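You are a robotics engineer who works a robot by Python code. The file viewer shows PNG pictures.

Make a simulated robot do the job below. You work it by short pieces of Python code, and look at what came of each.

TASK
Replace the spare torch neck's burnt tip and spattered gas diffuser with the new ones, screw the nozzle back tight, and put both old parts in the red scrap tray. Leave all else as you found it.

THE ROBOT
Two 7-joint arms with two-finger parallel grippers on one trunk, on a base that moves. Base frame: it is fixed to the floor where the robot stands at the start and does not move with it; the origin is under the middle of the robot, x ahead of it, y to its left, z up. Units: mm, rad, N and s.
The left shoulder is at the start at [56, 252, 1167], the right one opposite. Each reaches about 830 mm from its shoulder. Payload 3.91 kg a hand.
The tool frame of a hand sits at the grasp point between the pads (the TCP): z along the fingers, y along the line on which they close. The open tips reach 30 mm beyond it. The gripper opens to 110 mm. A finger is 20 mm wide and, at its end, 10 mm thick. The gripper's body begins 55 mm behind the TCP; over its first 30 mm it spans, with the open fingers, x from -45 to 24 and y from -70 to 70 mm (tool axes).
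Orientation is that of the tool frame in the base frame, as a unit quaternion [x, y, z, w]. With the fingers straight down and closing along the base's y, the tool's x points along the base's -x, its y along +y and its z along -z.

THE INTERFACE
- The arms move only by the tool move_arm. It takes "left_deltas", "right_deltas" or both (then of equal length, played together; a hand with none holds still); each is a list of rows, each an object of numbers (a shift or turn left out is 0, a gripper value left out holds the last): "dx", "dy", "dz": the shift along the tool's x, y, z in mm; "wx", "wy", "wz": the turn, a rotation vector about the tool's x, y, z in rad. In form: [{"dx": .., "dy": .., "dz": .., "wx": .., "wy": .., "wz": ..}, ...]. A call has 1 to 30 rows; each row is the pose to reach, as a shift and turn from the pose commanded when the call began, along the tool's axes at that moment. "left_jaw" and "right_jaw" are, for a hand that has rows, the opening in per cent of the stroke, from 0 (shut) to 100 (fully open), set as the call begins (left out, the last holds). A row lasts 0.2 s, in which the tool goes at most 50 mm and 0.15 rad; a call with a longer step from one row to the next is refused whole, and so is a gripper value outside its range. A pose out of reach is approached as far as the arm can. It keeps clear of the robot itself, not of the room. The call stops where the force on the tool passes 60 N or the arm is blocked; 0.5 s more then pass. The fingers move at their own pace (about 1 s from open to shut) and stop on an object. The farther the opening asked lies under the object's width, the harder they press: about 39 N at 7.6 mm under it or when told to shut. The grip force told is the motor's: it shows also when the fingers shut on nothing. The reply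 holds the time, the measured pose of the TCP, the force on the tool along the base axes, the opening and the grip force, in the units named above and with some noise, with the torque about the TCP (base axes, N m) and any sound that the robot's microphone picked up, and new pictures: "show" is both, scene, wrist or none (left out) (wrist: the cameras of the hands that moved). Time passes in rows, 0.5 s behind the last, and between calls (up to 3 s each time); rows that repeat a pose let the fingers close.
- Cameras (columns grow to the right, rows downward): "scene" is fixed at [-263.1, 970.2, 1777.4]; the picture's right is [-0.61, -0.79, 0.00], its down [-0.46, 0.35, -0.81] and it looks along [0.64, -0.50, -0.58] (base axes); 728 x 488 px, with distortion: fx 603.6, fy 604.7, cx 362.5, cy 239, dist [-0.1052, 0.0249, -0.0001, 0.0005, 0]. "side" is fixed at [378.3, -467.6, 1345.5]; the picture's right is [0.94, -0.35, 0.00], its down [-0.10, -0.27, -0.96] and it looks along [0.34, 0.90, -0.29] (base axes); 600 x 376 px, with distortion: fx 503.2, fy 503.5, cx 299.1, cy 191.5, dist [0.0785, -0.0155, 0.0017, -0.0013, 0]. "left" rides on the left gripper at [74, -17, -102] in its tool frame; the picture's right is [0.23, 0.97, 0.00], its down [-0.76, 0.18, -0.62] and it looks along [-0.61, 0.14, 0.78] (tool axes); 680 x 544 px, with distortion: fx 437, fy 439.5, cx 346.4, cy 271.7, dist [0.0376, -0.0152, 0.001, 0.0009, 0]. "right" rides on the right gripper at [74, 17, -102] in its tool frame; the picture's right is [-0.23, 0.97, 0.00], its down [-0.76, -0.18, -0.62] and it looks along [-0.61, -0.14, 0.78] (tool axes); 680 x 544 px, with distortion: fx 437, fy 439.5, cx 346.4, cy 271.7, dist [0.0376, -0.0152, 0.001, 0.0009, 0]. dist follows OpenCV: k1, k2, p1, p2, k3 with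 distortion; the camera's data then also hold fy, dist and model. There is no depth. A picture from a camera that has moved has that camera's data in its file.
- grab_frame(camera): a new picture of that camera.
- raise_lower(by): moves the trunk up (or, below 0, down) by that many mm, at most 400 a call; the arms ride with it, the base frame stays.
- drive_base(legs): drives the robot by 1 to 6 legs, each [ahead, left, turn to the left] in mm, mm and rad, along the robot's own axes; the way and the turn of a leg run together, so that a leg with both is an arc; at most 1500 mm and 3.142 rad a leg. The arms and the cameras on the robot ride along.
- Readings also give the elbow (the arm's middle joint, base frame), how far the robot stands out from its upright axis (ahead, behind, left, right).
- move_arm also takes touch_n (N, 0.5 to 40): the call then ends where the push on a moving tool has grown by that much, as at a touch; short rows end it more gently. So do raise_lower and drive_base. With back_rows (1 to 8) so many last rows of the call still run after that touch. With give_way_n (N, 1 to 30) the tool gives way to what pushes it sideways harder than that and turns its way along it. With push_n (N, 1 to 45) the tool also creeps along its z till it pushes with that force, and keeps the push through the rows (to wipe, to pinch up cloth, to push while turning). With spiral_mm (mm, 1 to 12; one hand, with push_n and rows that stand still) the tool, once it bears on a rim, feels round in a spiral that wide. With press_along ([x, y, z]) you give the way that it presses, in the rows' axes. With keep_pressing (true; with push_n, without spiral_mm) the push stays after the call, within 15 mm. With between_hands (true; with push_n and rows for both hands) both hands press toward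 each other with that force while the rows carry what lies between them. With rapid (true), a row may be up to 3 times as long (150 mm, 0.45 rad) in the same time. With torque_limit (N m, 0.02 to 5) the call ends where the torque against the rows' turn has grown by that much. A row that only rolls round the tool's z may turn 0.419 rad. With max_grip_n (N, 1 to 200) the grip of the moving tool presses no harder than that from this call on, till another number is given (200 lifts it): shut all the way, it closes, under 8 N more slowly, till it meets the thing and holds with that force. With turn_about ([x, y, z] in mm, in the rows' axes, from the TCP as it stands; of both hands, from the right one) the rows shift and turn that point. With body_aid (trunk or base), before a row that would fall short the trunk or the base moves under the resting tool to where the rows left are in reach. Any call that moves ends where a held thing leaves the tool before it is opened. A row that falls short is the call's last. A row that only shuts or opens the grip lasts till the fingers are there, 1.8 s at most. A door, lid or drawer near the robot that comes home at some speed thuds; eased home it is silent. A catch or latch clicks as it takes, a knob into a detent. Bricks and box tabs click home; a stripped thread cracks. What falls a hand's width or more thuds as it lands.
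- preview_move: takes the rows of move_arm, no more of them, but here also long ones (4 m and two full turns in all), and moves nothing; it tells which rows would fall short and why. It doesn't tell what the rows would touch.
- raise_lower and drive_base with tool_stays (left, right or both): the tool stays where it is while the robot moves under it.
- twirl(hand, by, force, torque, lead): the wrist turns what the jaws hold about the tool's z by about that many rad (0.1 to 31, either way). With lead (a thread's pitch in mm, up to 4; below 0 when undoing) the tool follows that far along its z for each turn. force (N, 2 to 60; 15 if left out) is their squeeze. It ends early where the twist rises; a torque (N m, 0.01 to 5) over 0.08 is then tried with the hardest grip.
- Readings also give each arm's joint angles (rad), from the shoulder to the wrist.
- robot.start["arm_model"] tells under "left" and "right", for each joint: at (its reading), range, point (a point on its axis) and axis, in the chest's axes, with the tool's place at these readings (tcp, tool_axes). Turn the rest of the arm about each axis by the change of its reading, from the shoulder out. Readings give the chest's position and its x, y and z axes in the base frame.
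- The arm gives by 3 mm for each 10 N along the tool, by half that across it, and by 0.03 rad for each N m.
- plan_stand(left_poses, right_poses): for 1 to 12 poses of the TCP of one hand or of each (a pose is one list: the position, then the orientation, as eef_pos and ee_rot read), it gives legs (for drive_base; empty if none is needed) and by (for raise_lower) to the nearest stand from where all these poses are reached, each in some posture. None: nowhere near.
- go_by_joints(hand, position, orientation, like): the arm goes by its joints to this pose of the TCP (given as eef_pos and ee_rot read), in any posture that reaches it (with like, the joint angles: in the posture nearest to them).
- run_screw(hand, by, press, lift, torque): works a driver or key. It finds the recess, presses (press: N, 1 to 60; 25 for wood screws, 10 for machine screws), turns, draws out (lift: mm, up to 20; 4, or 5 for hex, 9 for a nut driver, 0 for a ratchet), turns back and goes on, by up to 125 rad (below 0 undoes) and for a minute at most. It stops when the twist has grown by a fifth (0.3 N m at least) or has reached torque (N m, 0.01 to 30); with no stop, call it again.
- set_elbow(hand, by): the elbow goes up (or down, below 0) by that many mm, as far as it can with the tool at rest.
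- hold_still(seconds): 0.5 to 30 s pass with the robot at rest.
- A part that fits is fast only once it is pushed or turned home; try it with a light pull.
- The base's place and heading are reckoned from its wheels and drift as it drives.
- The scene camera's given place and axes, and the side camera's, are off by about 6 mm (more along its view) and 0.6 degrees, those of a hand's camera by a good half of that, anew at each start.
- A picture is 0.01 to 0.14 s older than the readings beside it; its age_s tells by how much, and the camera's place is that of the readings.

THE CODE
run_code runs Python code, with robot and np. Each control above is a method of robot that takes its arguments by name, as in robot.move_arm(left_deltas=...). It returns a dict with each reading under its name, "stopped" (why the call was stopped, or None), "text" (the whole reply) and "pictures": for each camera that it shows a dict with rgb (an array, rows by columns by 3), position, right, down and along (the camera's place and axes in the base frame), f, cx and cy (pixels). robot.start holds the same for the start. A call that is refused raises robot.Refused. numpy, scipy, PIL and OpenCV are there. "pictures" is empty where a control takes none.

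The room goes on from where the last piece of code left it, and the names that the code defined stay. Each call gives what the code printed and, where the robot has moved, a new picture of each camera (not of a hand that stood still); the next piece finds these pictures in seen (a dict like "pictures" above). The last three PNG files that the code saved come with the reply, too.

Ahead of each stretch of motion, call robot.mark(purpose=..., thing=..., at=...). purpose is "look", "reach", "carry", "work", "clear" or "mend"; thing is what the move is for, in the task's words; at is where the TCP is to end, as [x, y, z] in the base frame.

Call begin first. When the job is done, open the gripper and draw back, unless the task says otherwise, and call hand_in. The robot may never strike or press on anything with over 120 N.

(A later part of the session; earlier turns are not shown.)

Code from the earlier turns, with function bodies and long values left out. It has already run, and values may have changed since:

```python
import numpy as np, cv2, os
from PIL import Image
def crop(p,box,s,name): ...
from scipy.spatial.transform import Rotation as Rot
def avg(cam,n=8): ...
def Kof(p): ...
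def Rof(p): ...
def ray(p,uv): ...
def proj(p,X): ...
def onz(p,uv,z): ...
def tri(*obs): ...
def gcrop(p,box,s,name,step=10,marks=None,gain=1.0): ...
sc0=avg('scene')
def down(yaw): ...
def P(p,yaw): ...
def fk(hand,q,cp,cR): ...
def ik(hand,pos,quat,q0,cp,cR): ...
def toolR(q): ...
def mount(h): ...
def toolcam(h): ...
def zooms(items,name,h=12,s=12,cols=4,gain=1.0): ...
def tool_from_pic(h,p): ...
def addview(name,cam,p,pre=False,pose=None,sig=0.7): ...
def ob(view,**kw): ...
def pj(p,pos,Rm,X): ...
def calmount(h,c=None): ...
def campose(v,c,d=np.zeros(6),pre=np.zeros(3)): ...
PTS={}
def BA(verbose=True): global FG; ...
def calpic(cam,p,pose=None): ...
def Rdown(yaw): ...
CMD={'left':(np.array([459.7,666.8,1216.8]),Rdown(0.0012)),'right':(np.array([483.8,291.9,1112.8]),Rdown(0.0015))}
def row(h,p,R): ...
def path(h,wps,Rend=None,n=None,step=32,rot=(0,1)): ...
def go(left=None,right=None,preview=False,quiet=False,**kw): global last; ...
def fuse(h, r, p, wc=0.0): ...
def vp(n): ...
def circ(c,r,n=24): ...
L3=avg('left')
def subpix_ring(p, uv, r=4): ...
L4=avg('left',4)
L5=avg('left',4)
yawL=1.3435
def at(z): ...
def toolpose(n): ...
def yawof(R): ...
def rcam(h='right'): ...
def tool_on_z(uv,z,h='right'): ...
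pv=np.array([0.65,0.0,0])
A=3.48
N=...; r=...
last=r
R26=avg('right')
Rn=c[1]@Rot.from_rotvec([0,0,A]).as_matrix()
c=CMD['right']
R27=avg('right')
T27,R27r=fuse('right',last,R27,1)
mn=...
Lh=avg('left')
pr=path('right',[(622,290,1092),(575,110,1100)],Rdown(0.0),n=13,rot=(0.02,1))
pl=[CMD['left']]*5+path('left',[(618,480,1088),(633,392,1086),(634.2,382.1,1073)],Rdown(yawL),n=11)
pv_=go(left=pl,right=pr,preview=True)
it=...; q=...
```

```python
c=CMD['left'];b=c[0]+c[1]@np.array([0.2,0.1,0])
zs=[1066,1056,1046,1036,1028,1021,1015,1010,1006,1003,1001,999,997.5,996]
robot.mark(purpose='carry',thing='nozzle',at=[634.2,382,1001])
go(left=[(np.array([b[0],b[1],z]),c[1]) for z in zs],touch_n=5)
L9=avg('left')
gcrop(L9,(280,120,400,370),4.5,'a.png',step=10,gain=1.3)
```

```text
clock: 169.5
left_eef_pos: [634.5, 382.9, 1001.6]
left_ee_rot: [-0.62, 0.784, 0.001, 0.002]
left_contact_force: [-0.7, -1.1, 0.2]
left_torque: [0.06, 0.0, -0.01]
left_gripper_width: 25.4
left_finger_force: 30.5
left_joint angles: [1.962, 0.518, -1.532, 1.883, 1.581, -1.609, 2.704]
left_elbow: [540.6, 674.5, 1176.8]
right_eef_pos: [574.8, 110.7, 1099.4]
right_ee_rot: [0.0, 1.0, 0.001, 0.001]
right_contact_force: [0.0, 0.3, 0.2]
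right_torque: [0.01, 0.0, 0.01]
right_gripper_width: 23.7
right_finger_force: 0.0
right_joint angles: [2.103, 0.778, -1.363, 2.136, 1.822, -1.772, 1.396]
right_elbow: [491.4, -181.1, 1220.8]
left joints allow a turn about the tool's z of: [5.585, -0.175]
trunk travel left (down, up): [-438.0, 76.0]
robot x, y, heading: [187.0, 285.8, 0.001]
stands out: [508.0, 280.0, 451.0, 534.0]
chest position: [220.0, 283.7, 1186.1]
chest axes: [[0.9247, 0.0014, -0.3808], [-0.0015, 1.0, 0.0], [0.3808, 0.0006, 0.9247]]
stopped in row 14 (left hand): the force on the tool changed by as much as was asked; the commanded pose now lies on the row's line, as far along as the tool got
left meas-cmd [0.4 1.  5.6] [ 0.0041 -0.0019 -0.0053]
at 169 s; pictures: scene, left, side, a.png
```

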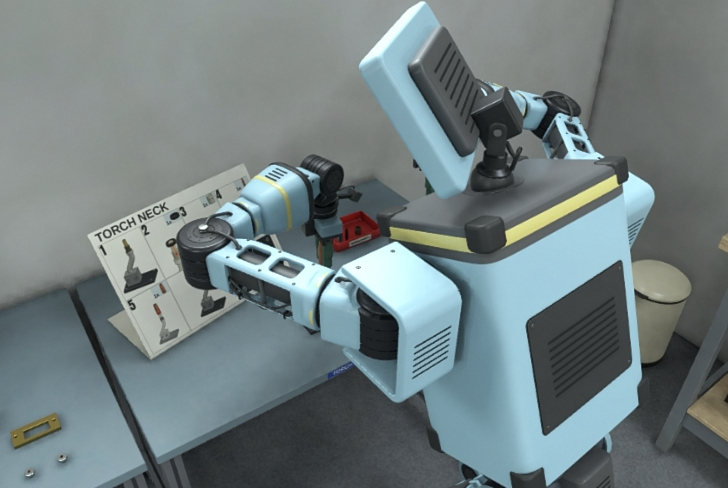

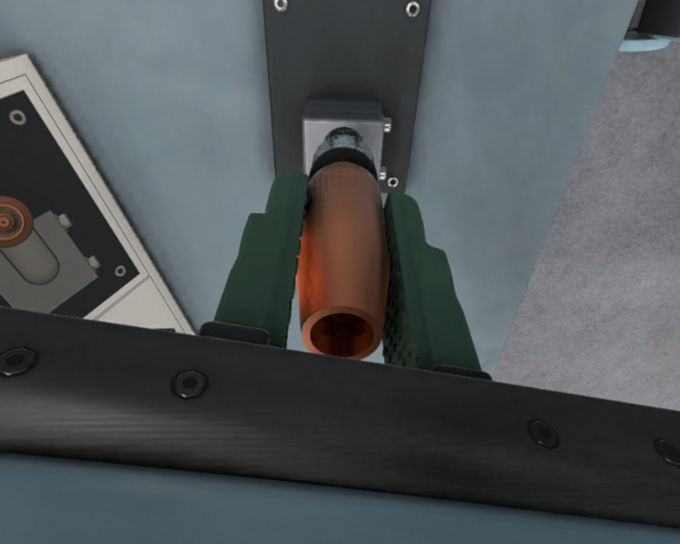

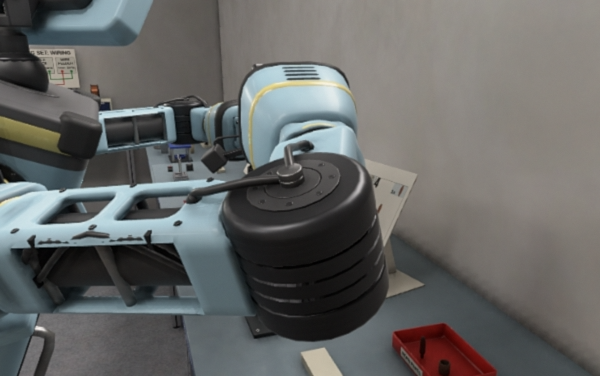

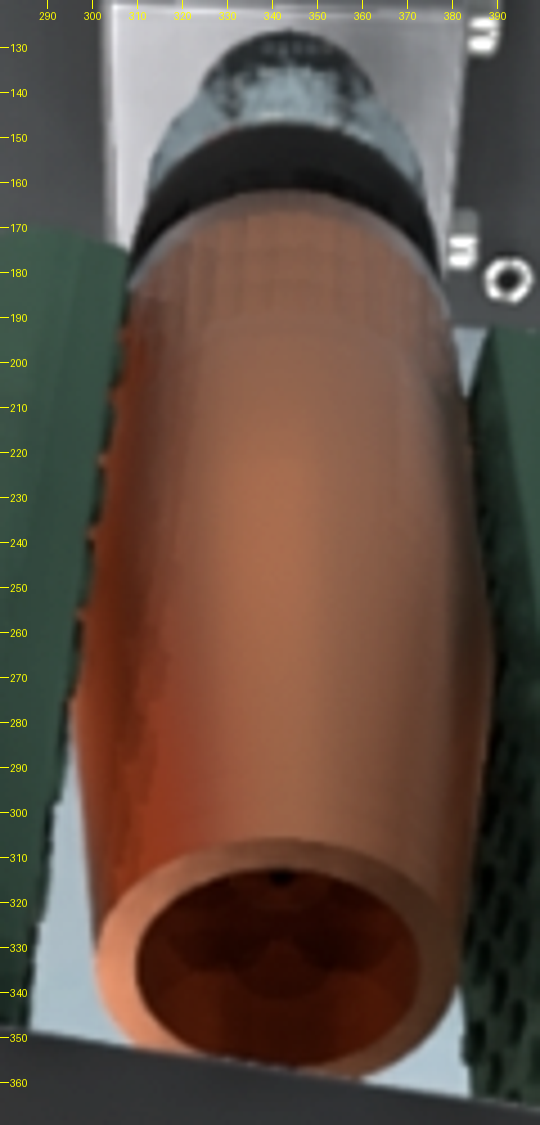

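```python
robot.mark(purpose='work',thing='nozzle',at=[634.2,382,995])
r=robot.twirl(hand='left',by=26,force=20,torque=0.8,lead=2.0);print(r['text']);last=r
L10=avg('left')
gcrop(L10,(200,100,480,360),4,'a.png',step=20,gain=1.2)
```

```text
clock: 235.5
left_eef_pos: [633.9, 381.0, 995.9]
left_ee_rot: [0.99, 0.139, -0.009, 0.0]
left_contact_force: [-0.3, 0.4, 0.0]
left_mean force: [-0.05, 0.26, 0.14]
left_torque: [-0.01, -0.01, -0.01]
left_gripper_width: 40.2
left_finger_force: 0.0
left_joint angles: [1.587, 0.431, -1.089, 1.874, 1.339, -1.962, -1.548]
left_elbow: [535.9, 652.6, 1075.9]
right_eef_pos: [574.9, 110.8, 1099.4]
right_ee_rot: [0.0, 1.0, 0.001, 0.001]
right_contact_force: [-0.9, 0.0, -0.1]
right_mean force: [0.07, 0.11, 0.12]
right_torque: [0.01, -0.03, -0.02]
right_gripper_width: 23.7
right_finger_force: 0.0
right_joint angles: [2.105, 0.778, -1.361, 2.136, 1.824, -1.773, 1.396]
right_elbow: [491.4, -181.1, 1220.8]
trunk travel left (down, up): [-438.0, 76.0]
robot x, y, heading: [187.0, 285.8, 0.001]
stands out: [543.0, 280.0, 438.0, 534.0]
chest position: [220.3, 283.7, 1185.6]
chest axes: [[0.9242, 0.0014, -0.3819], [-0.0015, 1.0, 0.0], [0.3819, 0.0006, 0.9242]]
fingers rolled: 19.199
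strokes: 8
stopped: it turns too hard, or the strokes slip, at about 0.58 N m
at 236 s; pictures: scene, left, side, a.png
```

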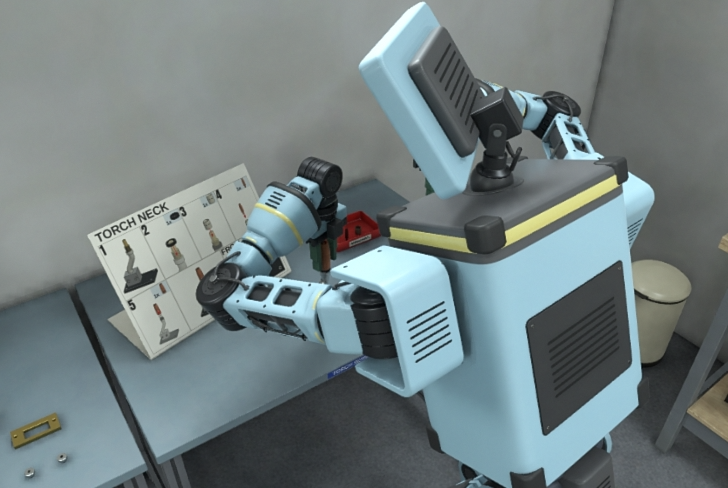

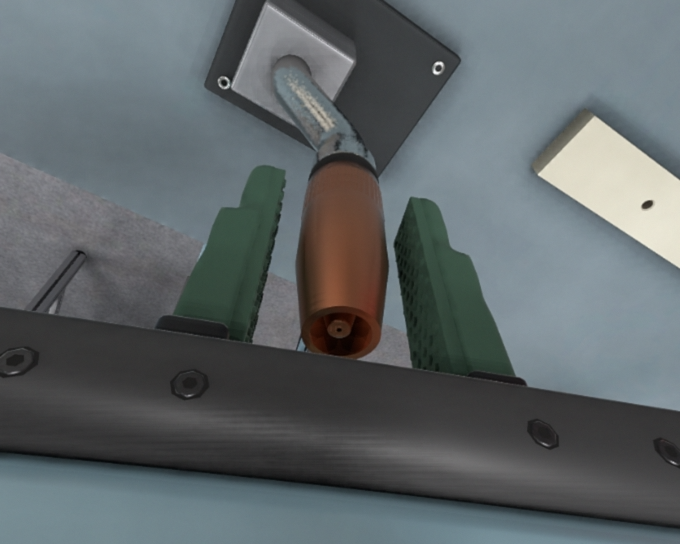

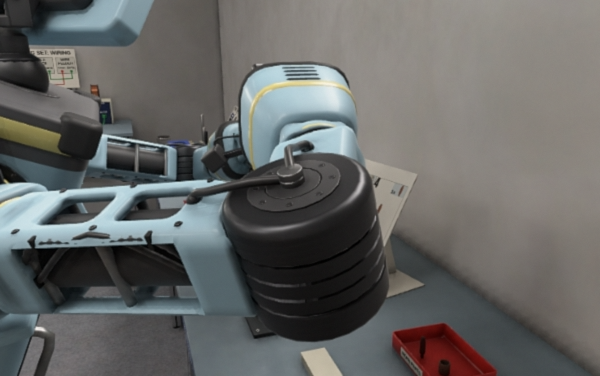

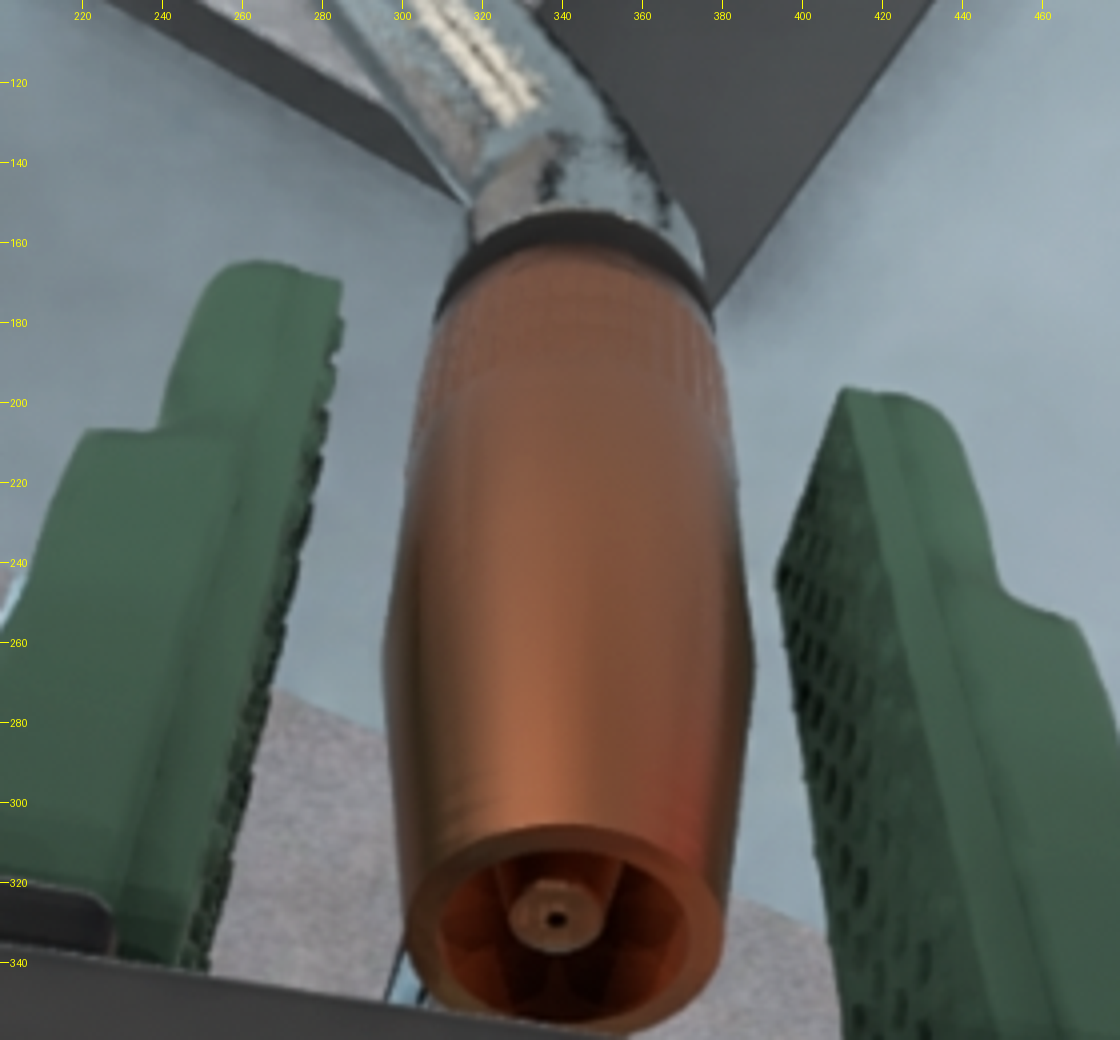

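```python
def band(p,u0):
    g=p['rgb'][140:185,u0-4:u0+5].astype(float).mean(1);l=g[:,0]
    i=np.argmin(l);lo=l[i];a=i
    top=np.median(l[max(i-12,0):i-7]);bot=np.median(l[i+8:i+13])
    t1=(lo+top)/2;t2=(lo+bot)/2
    while l[a]<t1:a-=1
    b=i
    while l[b]<t2:b+=1
    e1=a+(l[a]-t1)/(l[a]-l[a+1]);e2=b-(l[b]-t2)/(l[b]-l[b-1]);return round(140+e1,2),round(140+e2,2),round(e2-e1,2)
for n,p,u in(('as found',L3,340),('as found',L4,343),('one turn open',L5,343),('on thread start',L9,343),('now',L10,343)): print(n,band(p,u))
T10l,R10l=fuse('left',last,L10);print(yawof(R10l),R10l[:,2])
CMD['left']=(T10l.copy(),R10l.copy())
lift=[(T10l+[0,0,z],R10l) for z in (8,24,46,70)]
sv=CMD['left'];CMD['left']=lift[-1]
pl=path('left',[T10l+[-8,15,100],(570,520,1130),(520,620,1140)],Rdown(-1.6),n=13)
CMD['left']=sv;pl=lift+pl
go(left=pl,preview=True)
```

```text
as found (np.float64(156.41), np.float64(167.69), np.float64(11.27))
as found (np.float64(152.29), np.float64(163.8), np.float64(11.51))
one turn open (np.float64(149.09), np.float64(162.05), np.float64(12.96))
on thread start (np.float64(156.67), np.float64(162.81), np.float64(6.14))
now (np.float64(152.25), np.float64(162.77), np.float64(10.52))
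left pic [632.3 382.6 996.1] read [633.9 381.  995.9] cmd [634.1 381.9 996. ]
-2.8625919290423916 [-0.01587651 -0.00358213 -0.99986754]
every row is in reach
at 236 s; pictures: scene, side
```

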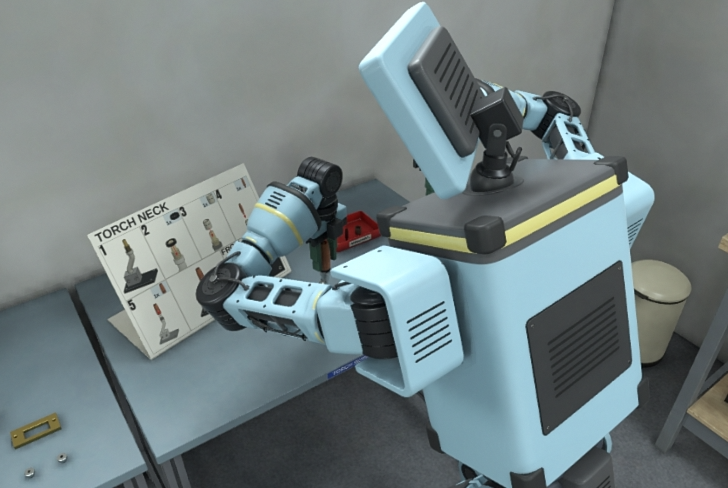

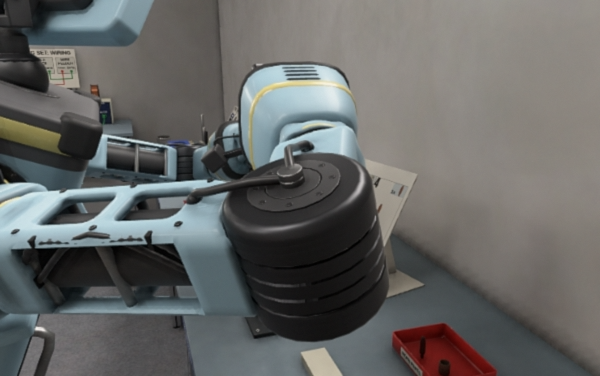

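```python
lift=[(T10l+[0,0,z],R10l) for z in (8,24,46,70)]
sv=CMD['left'];CMD['left']=lift[-1]
pl=path('left',[T10l+[-8,15,98],(580,490,1125),(540,570,1135)],Rdown(-2.86),n=8)
CMD['left']=sv;pl=lift+pl
pv_=go(left=pl,preview=True)
if 'every row' in pv_['text']:
    robot.mark(purpose='clear',thing='nozzle',at=[540,570,1135])
    go(left=pl,left_jaw=70)
    scE=avg('scene');sdE=avg('side');RE=avg('right',3)
    a=Image.fromarray(sc0['rgb']).crop((280,195,440,345)).resize((800,750),Image.BICUBIC);b_=Image.fromarray(scE['rgb']).crop((280,195,440,345)).resize((800,750),Image.BICUBIC)
    o=Image.new('RGB',(1600,750));o.paste(a,(0,0));o.paste(b_,(800,0));o.save('a.png')
    gcrop(sdE,(240,205,510,376),4,'b.png',step=20)
```

```text
every row is in reach
clock: 238.4
left_eef_pos: [540.3, 571.5, 1133.7]
left_ee_rot: [0.99, 0.138, -0.001, 0.0]
left_contact_force: [0.1, 0.2, 0.2]
left_torque: [0.0, -0.01, -0.01]
left_gripper_width: 77.4
left_finger_force: 0.1
left_joint angles: [2.196, 1.134, -1.33, 2.225, 1.941, -1.862, -1.709]
left_elbow: [398.2, 827.8, 1228.4]
right_eef_pos: [574.9, 110.8, 1099.4]
right_ee_rot: [0.0, 1.0, 0.001, 0.001]
right_contact_force: [0.5, -0.6, -1.0]
right_torque: [0.01, -0.01, 0.0]
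right_gripper_width: 23.7
right_finger_force: 0.1
right_joint angles: [2.093, 0.777, -1.358, 2.136, 1.817, -1.773, 1.396]
right_elbow: [491.4, -181.1, 1220.8]
left joints allow a turn about the tool's z of: [1.222, -4.712]
trunk travel left (down, up): [-438.0, 76.0]
robot x, y, heading: [187.0, 285.8, 0.001]
stands out: [448.0, 280.0, 611.0, 534.0]
chest position: [220.1, 283.5, 1187.8]
chest axes: [[0.9258, 0.0014, -0.3779], [-0.0015, 1.0, 0.0], [0.3779, 0.0006, 0.9258]]
left meas-cmd [ 0.3  1.5 -1.3] [-0.0003  0.002  -0.0046]
at 238 s; pictures: scene, left, side, a.png, b.png
```

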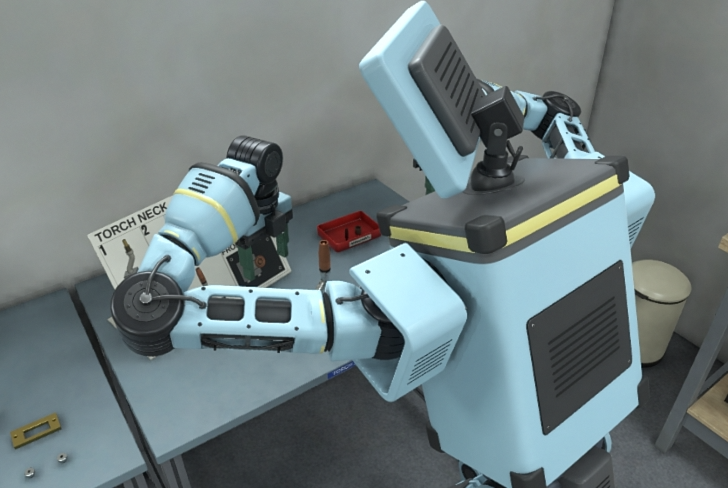

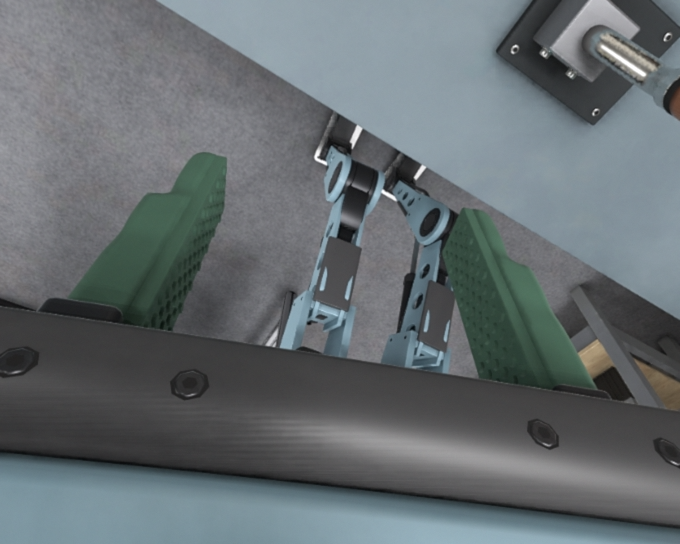

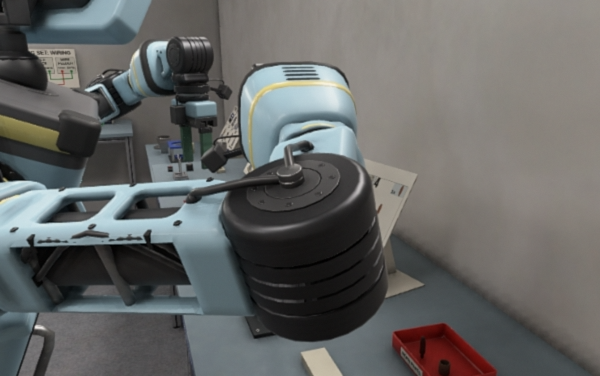

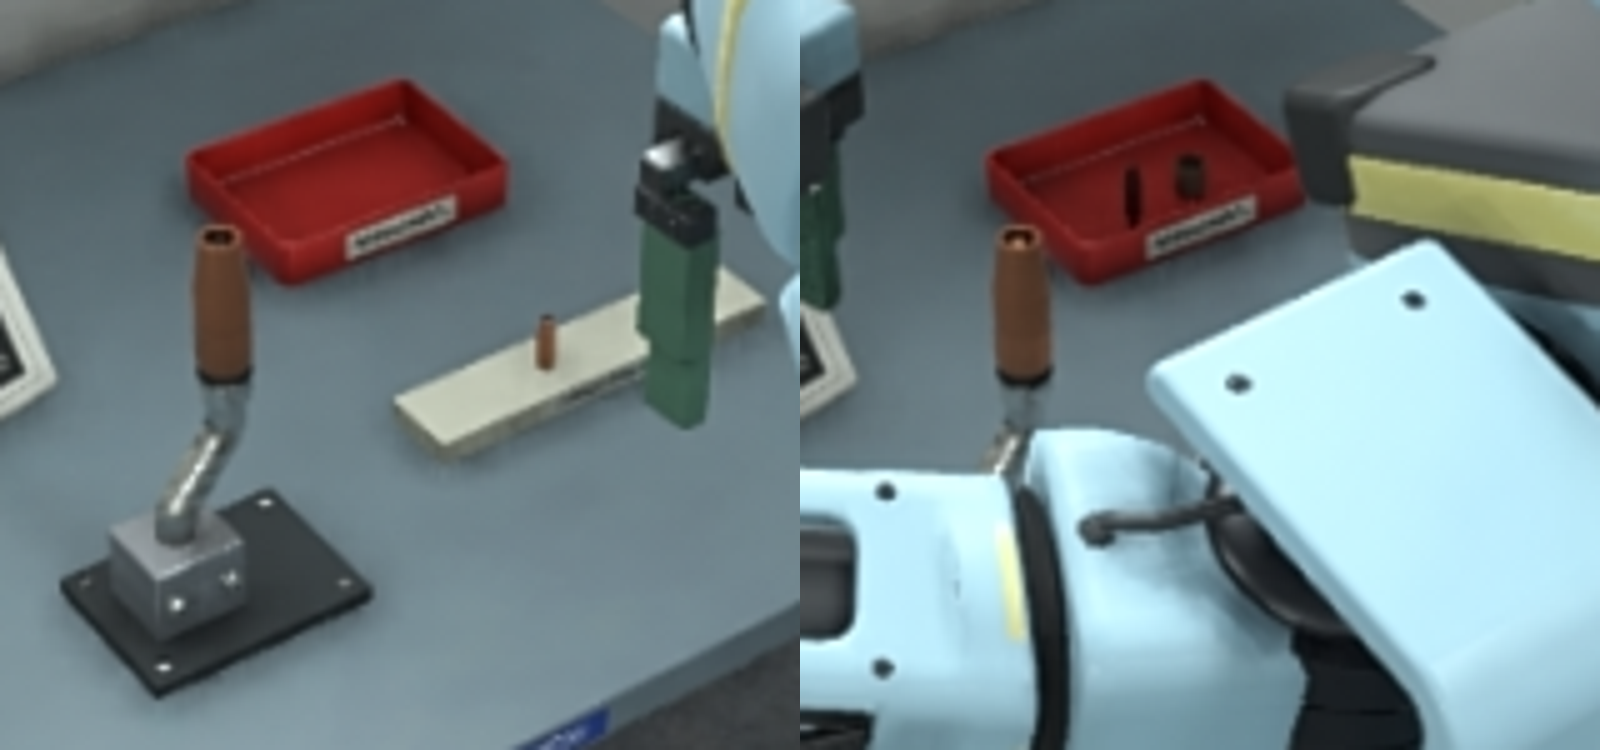

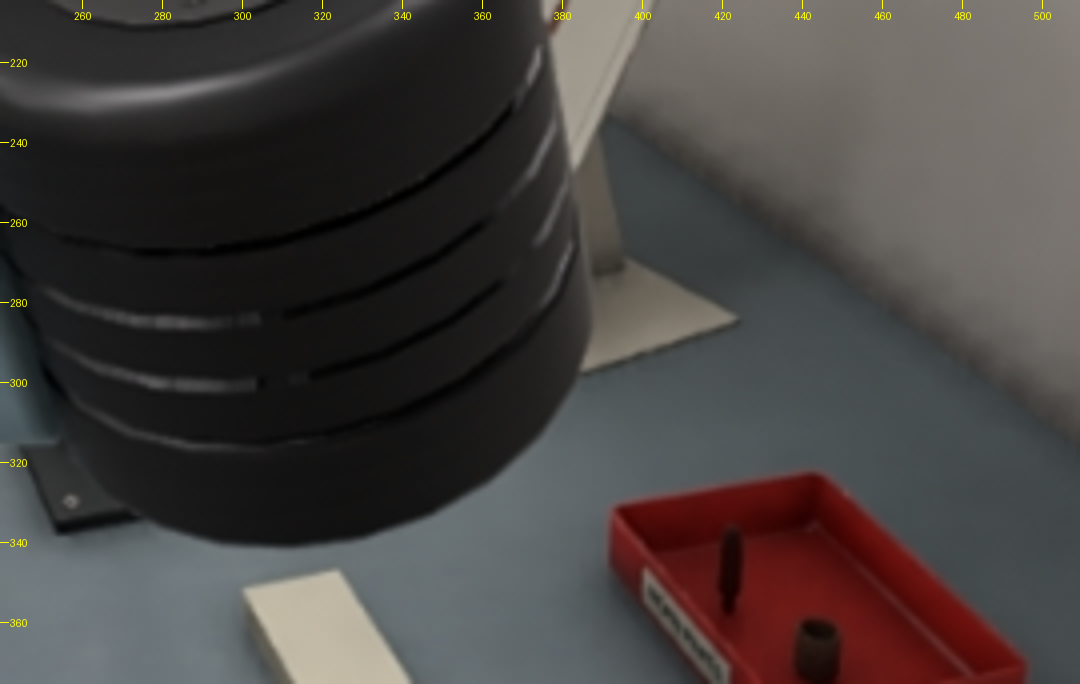

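Request:
hand_in()

```text
Handed in.
```

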